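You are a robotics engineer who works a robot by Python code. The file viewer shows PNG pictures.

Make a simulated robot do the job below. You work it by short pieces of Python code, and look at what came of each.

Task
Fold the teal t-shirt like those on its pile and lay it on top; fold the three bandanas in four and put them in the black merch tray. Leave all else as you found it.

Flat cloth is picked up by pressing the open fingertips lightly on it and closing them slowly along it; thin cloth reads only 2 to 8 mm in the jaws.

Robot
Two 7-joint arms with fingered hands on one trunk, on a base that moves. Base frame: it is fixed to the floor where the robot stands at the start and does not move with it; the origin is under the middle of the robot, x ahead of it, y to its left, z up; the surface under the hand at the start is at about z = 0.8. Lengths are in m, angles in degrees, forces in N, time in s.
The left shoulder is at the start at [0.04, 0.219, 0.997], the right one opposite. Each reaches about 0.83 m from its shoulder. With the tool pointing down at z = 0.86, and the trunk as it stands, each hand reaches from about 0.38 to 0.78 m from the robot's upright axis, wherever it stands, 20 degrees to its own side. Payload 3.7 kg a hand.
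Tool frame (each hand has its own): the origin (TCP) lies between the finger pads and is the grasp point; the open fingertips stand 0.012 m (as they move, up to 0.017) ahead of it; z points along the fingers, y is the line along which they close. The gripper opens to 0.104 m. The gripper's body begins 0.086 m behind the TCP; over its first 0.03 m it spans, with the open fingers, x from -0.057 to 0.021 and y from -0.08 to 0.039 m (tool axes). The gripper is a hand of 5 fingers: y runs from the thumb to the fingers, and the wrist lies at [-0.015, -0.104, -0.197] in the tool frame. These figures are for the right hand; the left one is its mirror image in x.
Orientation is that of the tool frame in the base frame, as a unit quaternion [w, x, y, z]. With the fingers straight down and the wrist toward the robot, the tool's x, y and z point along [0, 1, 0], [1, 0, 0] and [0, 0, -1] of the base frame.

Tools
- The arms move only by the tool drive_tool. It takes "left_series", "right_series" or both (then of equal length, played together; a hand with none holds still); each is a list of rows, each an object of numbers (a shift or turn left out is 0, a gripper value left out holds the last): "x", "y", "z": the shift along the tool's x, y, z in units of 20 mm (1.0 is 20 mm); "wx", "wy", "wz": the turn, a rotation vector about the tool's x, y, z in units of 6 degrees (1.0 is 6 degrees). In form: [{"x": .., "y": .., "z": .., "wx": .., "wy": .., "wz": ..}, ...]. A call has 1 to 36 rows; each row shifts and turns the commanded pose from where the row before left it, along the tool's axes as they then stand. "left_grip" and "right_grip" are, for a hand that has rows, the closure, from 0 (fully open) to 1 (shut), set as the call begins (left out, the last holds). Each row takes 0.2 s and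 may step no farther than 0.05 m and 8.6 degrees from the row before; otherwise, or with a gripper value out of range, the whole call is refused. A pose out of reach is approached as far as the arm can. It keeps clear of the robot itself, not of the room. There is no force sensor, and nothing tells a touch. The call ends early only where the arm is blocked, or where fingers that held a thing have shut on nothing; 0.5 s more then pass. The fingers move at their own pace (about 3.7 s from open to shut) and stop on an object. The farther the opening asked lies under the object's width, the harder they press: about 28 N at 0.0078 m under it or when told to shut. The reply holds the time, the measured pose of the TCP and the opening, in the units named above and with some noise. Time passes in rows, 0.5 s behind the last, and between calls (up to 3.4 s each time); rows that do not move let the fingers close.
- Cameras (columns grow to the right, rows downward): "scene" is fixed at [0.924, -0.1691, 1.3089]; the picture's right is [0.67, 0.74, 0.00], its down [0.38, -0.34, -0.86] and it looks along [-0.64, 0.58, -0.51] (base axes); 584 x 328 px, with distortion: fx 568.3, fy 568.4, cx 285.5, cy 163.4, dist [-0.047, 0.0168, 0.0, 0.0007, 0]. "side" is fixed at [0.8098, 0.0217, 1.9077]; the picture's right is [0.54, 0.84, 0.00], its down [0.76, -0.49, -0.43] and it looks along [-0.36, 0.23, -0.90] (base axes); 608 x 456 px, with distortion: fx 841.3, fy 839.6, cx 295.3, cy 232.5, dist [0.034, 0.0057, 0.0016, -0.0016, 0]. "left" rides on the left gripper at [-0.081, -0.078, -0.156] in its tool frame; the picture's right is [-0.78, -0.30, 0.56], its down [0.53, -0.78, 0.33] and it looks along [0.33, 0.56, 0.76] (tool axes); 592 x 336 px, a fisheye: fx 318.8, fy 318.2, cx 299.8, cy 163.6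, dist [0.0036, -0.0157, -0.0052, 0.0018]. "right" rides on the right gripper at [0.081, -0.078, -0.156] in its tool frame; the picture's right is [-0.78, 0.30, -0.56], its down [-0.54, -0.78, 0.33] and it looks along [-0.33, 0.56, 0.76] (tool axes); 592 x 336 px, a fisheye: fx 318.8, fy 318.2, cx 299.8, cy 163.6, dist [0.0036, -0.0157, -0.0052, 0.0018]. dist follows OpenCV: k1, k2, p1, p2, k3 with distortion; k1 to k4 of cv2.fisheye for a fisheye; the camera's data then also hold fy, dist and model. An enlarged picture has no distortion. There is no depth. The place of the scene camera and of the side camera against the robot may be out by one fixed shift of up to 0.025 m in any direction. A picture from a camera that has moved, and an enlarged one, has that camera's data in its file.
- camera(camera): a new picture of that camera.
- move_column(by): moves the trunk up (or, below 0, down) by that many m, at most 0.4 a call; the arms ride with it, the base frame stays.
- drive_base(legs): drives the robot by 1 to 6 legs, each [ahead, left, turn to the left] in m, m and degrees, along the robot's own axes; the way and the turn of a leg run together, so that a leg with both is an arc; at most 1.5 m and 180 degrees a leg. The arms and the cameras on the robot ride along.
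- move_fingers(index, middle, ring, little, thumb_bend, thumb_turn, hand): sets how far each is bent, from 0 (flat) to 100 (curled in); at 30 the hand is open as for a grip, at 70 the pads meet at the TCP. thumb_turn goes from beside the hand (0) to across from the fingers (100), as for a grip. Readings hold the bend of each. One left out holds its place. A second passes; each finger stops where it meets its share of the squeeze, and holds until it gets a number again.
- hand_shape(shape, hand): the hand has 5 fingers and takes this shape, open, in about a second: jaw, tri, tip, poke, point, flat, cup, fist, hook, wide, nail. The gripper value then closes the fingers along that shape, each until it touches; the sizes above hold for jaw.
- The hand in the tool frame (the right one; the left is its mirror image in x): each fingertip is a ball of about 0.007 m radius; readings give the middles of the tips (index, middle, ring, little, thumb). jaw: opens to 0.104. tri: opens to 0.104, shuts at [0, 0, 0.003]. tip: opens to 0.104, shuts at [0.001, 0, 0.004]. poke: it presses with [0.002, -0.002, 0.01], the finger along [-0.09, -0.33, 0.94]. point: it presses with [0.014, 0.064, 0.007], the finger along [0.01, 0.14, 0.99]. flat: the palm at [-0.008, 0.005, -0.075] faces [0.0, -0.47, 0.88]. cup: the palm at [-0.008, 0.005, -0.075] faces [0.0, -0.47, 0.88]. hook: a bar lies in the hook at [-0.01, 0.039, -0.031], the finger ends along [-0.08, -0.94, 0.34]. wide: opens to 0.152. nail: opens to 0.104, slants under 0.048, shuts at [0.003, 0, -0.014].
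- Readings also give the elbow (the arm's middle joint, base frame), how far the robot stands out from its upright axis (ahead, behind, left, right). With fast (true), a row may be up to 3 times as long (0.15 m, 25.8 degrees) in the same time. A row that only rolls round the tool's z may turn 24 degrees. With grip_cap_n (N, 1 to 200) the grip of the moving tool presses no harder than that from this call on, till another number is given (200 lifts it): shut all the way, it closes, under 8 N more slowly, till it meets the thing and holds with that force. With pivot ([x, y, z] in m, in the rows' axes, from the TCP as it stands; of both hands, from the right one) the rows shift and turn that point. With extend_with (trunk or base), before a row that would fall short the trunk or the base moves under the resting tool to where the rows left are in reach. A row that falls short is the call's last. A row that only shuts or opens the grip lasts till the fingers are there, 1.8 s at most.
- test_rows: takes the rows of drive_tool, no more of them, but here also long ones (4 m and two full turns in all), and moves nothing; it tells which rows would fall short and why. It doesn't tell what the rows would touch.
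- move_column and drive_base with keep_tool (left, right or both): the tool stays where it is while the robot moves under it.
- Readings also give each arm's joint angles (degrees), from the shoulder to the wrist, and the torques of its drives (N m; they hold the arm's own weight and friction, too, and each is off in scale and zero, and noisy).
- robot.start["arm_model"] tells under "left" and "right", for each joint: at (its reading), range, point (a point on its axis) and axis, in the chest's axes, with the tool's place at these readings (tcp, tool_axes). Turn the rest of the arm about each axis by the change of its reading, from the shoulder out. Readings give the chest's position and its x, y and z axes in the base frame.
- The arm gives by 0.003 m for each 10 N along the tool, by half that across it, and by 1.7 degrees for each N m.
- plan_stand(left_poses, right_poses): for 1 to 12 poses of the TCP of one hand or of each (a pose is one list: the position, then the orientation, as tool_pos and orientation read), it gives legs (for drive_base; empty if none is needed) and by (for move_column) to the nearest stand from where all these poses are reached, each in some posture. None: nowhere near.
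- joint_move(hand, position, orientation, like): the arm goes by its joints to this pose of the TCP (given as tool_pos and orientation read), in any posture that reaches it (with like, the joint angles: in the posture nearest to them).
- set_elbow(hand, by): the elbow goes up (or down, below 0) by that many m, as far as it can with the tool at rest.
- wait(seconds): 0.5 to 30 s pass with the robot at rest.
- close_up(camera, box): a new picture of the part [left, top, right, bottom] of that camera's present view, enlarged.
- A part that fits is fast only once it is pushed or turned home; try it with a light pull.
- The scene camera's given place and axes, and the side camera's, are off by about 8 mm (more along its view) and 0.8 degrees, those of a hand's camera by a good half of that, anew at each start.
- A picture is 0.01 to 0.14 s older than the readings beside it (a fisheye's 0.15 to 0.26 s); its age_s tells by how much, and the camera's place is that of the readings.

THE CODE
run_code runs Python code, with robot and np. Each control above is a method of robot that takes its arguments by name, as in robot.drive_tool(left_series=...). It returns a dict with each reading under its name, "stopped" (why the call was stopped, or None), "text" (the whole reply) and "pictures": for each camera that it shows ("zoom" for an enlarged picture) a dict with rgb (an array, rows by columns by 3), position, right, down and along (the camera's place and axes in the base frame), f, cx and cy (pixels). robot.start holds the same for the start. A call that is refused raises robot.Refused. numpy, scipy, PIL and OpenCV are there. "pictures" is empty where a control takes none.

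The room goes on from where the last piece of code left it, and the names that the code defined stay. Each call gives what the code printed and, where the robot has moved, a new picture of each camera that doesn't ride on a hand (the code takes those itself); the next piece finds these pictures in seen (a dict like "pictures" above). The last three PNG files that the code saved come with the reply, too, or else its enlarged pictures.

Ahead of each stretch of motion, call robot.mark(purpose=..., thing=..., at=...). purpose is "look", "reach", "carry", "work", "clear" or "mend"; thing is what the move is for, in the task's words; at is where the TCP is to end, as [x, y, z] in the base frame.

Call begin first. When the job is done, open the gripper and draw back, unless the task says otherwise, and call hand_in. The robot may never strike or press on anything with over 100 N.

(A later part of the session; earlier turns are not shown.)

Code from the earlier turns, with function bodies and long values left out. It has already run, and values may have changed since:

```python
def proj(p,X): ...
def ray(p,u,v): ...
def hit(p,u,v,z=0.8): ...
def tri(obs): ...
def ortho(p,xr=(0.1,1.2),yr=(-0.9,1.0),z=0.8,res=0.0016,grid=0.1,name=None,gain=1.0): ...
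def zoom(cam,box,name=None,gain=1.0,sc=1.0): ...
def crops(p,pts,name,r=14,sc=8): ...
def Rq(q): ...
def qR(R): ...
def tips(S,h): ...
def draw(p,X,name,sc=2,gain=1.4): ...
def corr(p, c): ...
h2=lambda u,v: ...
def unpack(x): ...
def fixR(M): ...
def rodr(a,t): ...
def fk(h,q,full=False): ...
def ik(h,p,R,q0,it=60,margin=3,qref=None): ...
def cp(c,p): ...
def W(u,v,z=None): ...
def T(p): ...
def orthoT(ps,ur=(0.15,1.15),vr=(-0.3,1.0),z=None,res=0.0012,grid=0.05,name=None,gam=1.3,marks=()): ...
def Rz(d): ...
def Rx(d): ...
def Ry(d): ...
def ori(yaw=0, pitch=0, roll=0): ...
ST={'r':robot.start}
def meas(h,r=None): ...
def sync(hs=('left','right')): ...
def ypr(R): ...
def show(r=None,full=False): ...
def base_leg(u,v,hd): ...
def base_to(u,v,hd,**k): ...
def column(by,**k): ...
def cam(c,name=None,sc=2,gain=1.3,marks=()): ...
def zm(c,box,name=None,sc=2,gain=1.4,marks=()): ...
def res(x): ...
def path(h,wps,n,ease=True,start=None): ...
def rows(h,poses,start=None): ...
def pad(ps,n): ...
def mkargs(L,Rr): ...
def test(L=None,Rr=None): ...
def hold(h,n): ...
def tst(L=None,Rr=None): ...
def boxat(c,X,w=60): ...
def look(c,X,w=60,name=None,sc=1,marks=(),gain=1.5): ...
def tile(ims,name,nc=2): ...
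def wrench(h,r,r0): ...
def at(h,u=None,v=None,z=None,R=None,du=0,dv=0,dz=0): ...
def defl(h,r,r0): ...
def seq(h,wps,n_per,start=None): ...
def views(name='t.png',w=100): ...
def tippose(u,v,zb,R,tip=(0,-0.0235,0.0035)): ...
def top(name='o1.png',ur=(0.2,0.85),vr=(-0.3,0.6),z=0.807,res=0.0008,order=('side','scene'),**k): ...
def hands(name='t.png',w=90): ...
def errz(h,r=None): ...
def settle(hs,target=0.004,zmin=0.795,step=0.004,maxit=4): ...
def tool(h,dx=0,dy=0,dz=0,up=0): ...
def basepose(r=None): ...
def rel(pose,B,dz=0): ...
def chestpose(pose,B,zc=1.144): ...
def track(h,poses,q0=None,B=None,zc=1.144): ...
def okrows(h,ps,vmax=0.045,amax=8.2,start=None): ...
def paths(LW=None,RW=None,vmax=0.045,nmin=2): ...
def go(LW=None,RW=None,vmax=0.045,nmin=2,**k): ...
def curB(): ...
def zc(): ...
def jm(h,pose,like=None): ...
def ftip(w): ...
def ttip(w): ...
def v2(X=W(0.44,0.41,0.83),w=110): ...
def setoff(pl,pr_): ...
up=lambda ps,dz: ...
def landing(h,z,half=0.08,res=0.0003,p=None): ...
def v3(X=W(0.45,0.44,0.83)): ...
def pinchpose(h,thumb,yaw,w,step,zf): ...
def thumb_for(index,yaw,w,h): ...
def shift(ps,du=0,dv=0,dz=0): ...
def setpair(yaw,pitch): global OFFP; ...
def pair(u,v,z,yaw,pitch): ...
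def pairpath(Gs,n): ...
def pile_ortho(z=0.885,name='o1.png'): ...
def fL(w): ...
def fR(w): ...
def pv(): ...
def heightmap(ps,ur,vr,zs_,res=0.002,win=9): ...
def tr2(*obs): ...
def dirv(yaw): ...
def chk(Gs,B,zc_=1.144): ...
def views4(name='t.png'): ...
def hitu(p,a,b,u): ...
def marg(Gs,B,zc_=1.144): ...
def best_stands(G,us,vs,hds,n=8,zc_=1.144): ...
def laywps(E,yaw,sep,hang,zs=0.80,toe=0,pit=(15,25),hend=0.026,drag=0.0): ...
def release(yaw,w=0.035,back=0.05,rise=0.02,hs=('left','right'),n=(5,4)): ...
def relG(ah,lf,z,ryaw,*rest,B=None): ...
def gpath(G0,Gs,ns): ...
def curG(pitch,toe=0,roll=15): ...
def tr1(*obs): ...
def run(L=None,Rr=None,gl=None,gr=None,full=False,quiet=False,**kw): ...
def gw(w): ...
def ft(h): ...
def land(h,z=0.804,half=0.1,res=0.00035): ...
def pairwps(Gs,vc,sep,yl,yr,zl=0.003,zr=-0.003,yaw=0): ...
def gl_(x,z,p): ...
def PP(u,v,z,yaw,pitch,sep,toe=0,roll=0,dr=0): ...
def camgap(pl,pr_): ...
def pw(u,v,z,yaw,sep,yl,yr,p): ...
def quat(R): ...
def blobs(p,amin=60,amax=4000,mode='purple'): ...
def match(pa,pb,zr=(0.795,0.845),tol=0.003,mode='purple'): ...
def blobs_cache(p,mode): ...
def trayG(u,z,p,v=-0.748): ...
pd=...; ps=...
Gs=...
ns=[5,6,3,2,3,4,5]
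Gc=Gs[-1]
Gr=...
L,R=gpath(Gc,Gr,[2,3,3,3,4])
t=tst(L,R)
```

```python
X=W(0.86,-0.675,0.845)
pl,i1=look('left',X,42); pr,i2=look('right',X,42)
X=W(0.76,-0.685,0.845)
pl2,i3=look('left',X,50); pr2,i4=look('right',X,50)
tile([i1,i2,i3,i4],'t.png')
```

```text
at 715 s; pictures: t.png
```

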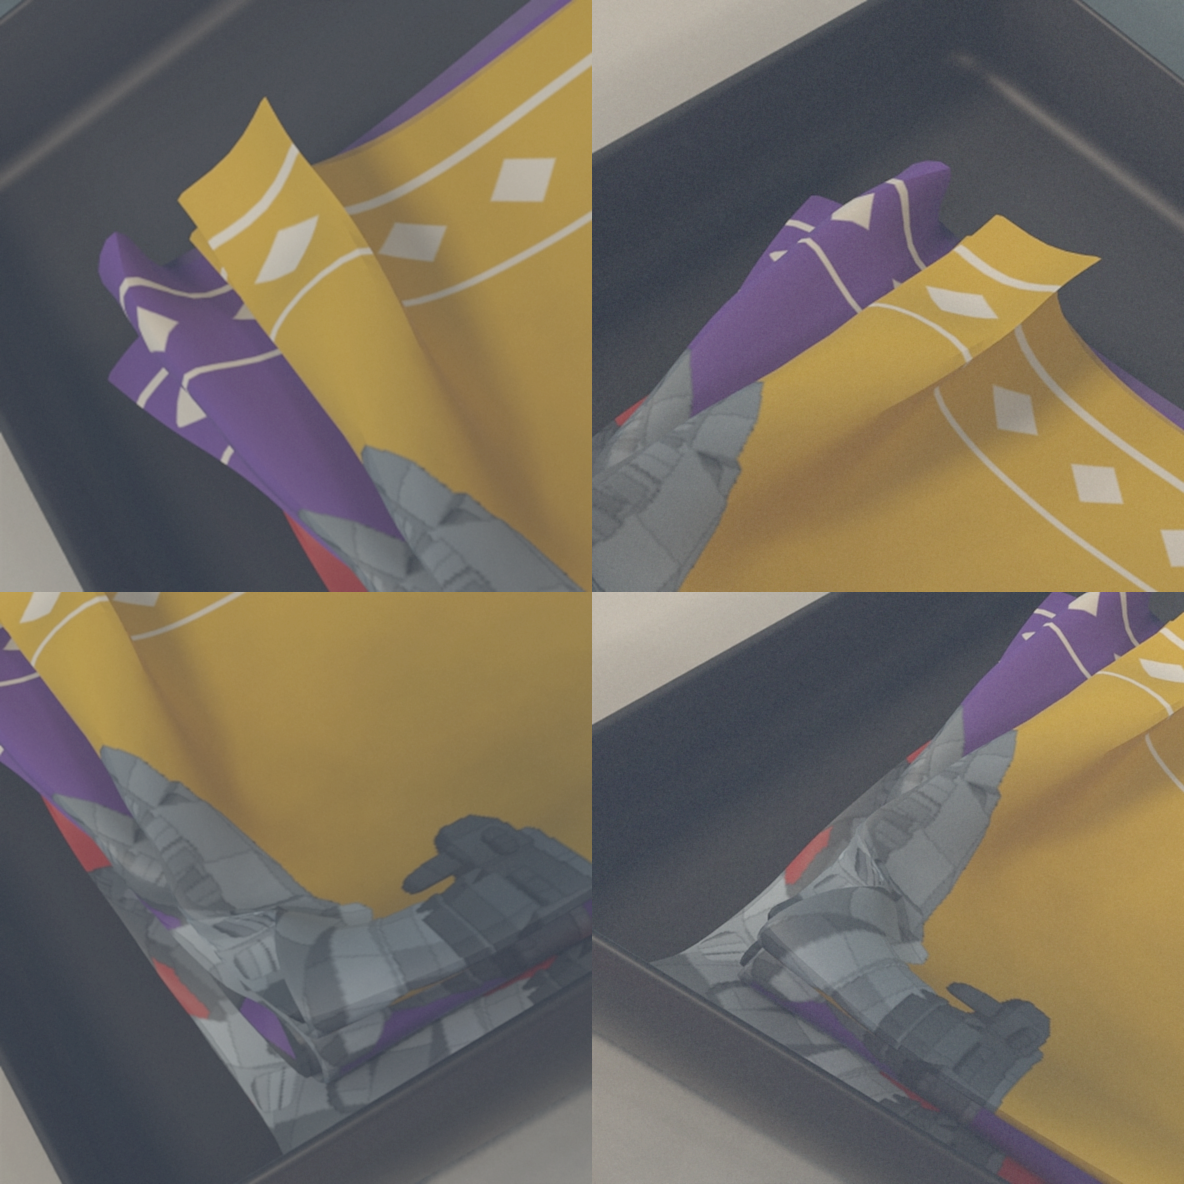

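```python
for nm,a,b in [('yellow tip',(265,97),(508,259)),('yellow tip2',(178,200),(406,215)),('yellow d roll',(287,250),(371,303)),('yellow d6',(413,242),(423,410)),('yellow d5',(524,179),(504,484)),('purple tip',(112,236),(340,163)),('purple d',(157,330),(262,210)),('purple low tip',(109,379),(222,197)),('grey tip',(364,447),(168,381))]:
    print(nm,tr1((pl,*a),(pr,*b)))
print('near corner',tr1((pl2,313,441),(pr2,167,346)))
pa,_=look('left',W(0.83,-0.75,0.83),100); pb,_=look('right',W(0.83,-0.75,0.83),100)
for nm,a,b in [('d1',(289,214),(454,316)),('d near',(441,310),(373,459)),('d7',(516,340),(343,514))]: print(nm,tr1((pa,*a),(pb,*b)))
```

```text
yellow tip (array([ 0.898, -0.697,  0.858]), [0.0007, 0.0007])
yellow tip2 (array([ 0.905, -0.669,  0.844]), [0.0003, 0.0003])
yellow d roll (array([ 0.869, -0.681,  0.848]), [0.0003, 0.0003])
yellow d6 (array([ 0.867, -0.703,  0.83 ]), [0.0, 0.0])
yellow d5 (array([ 0.865, -0.728,  0.827]), [0.0003, 0.0003])
purple tip (array([ 0.896, -0.654,  0.854]), [0.0012, 0.0012])
purple d (array([ 0.873, -0.65 ,  0.848]), [0.0001, 0.0001])
purple low tip (array([ 0.891, -0.633,  0.825]), [0.0002, 0.0002])
grey tip (array([ 0.809, -0.671,  0.857]), [0.0001, 0.0001])
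near corner (array([ 0.723, -0.672,  0.851]), [0.0007, 0.0007])
d1 (array([ 0.865, -0.805,  0.833]), [0.0002, 0.0002])
d near (array([ 0.761, -0.81 ,  0.835]), [0.0003, 0.0003])
d7 (array([ 0.72 , -0.81 ,  0.855]), [0.0007, 0.0007])
at 715 s; pictures: 1574_zoom.png, 1576_zoom.png
```

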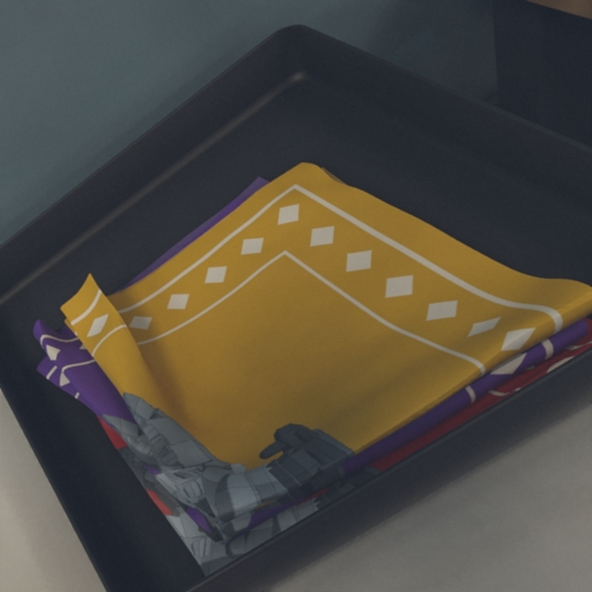

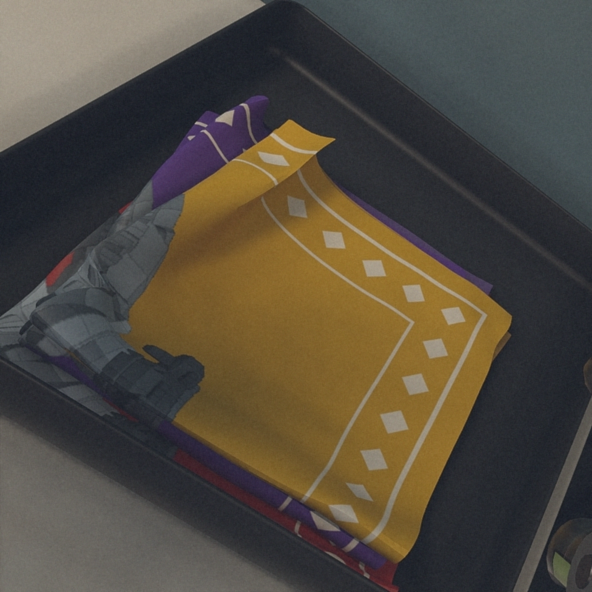

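```python
ws=pw(0.56,-0.70,1.07,-5,0.28,-4,6,12)
robot.mark(purpose='clear',thing='yellow bandana',at=ws[0][0].tolist())
go([ws[0]],[ws[1]],vmax=0.025,nmin=8,gl=0,gr=0)
ps,i1=look('scene',W(0.43,0.76,0.86),135,gain=1.6); pd=zm('side',[420,0,608,190]); i2=draw(pd,[],None,1,1.5)
pl,i3=look('left',W(0.83,-0.75,0.83),90); pr,i4=look('right',W(0.83,-0.75,0.83),90)
tile([i1,i2,i3,i4],'t.png')
tile([draw(robot.start['pictures'][c],[],None,1,1.3) for c in ('scene','side')]+[draw(cam(c),[],None,1,1.3) for c in ('scene','side')],'a.png')
```

```text
t 716.8 stop None base uv [ 0.1371 -0.5553] hd -9.7 chest z 1.1434
  left [ 0.5731 -0.561   1.0743] [-8.8 11.8 -0.2] w 0.0959 tipz [1.0764 1.075  1.1207 1.1268 1.0536] err [ 0.9 -0.4  1.3]
  right [ 0.5486 -0.8397  1.0673] [ 1.2 11.9  0. ] w 0.103 tipz [1.0671 1.0686 1.1131 1.1186 1.0457] err [ 0.8 -0.2  0.3]
at 719 s; pictures: scene, side, t.png, a.png
```

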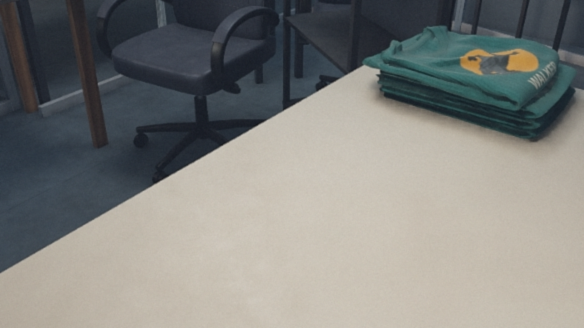

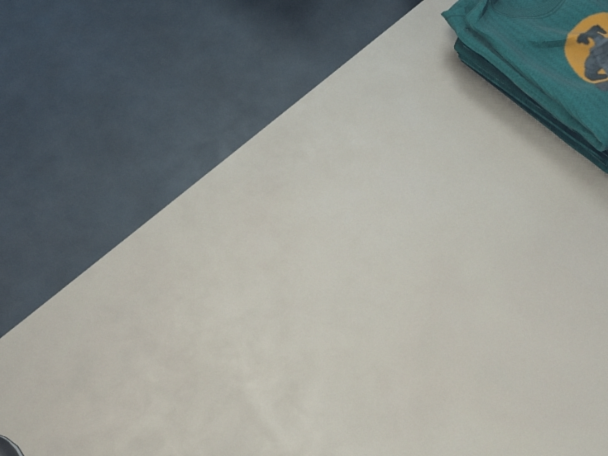

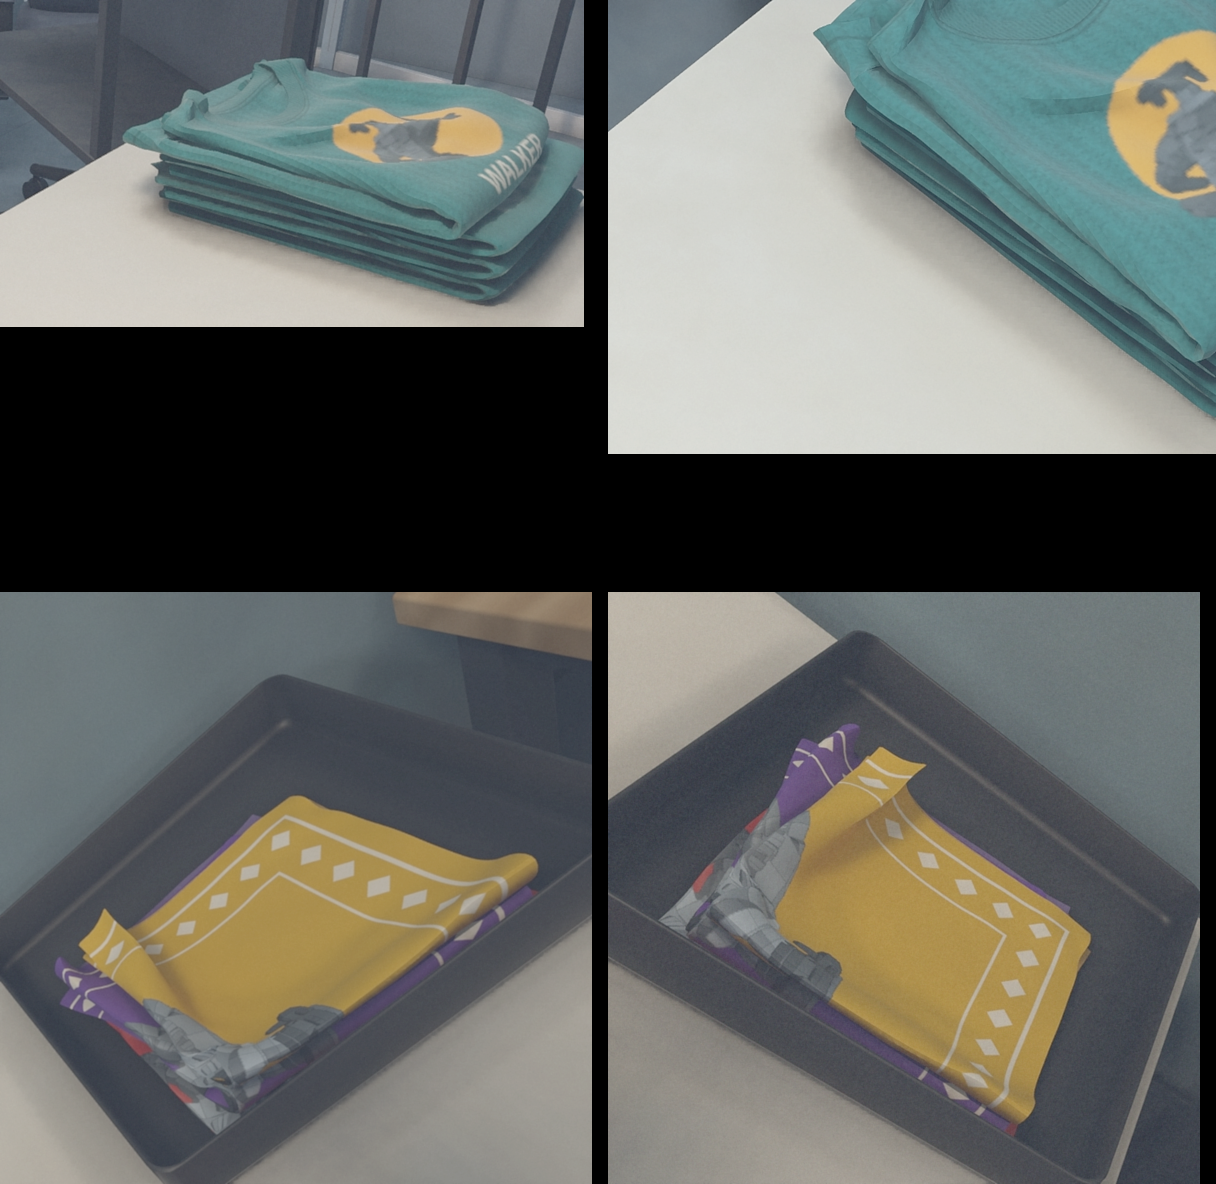

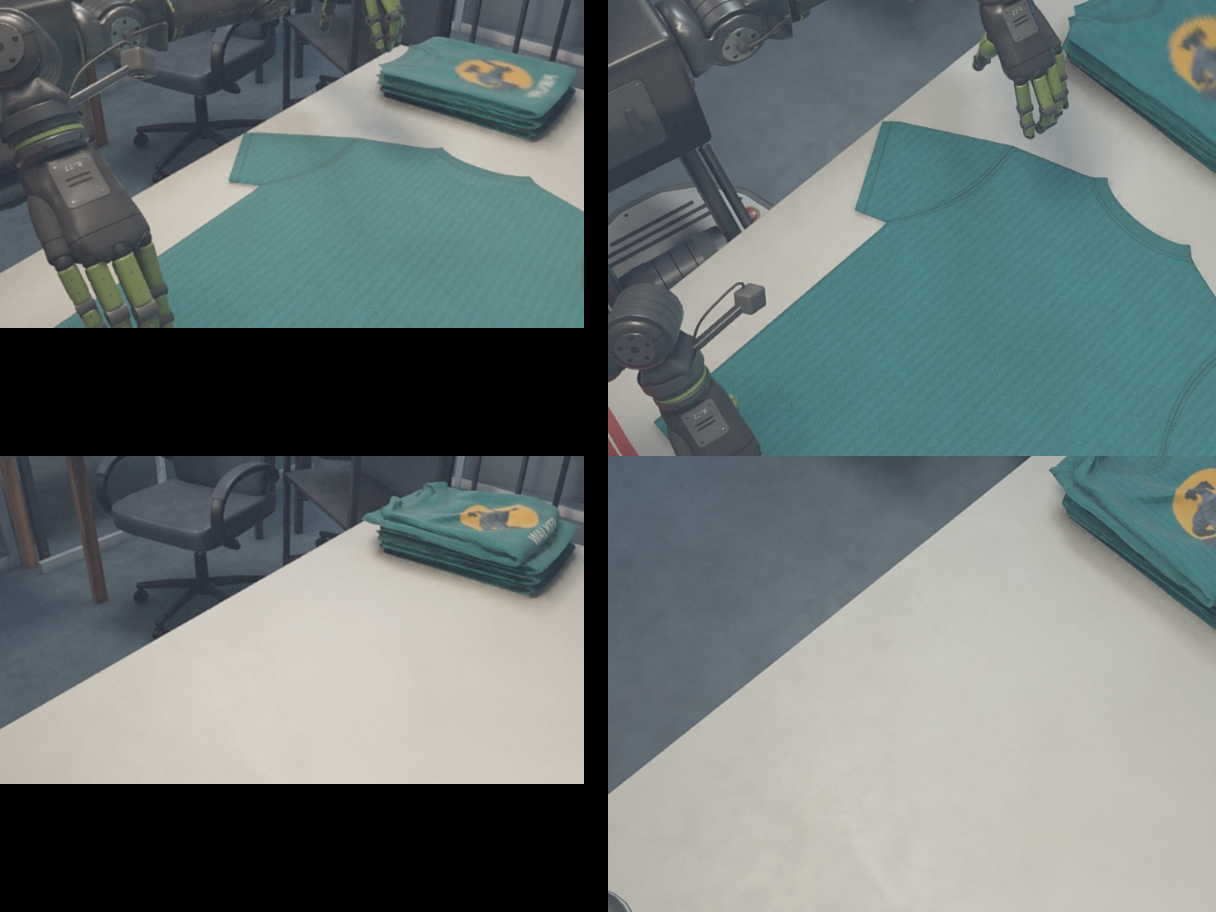

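Request:
hand_in()

```text
Handed in.
```

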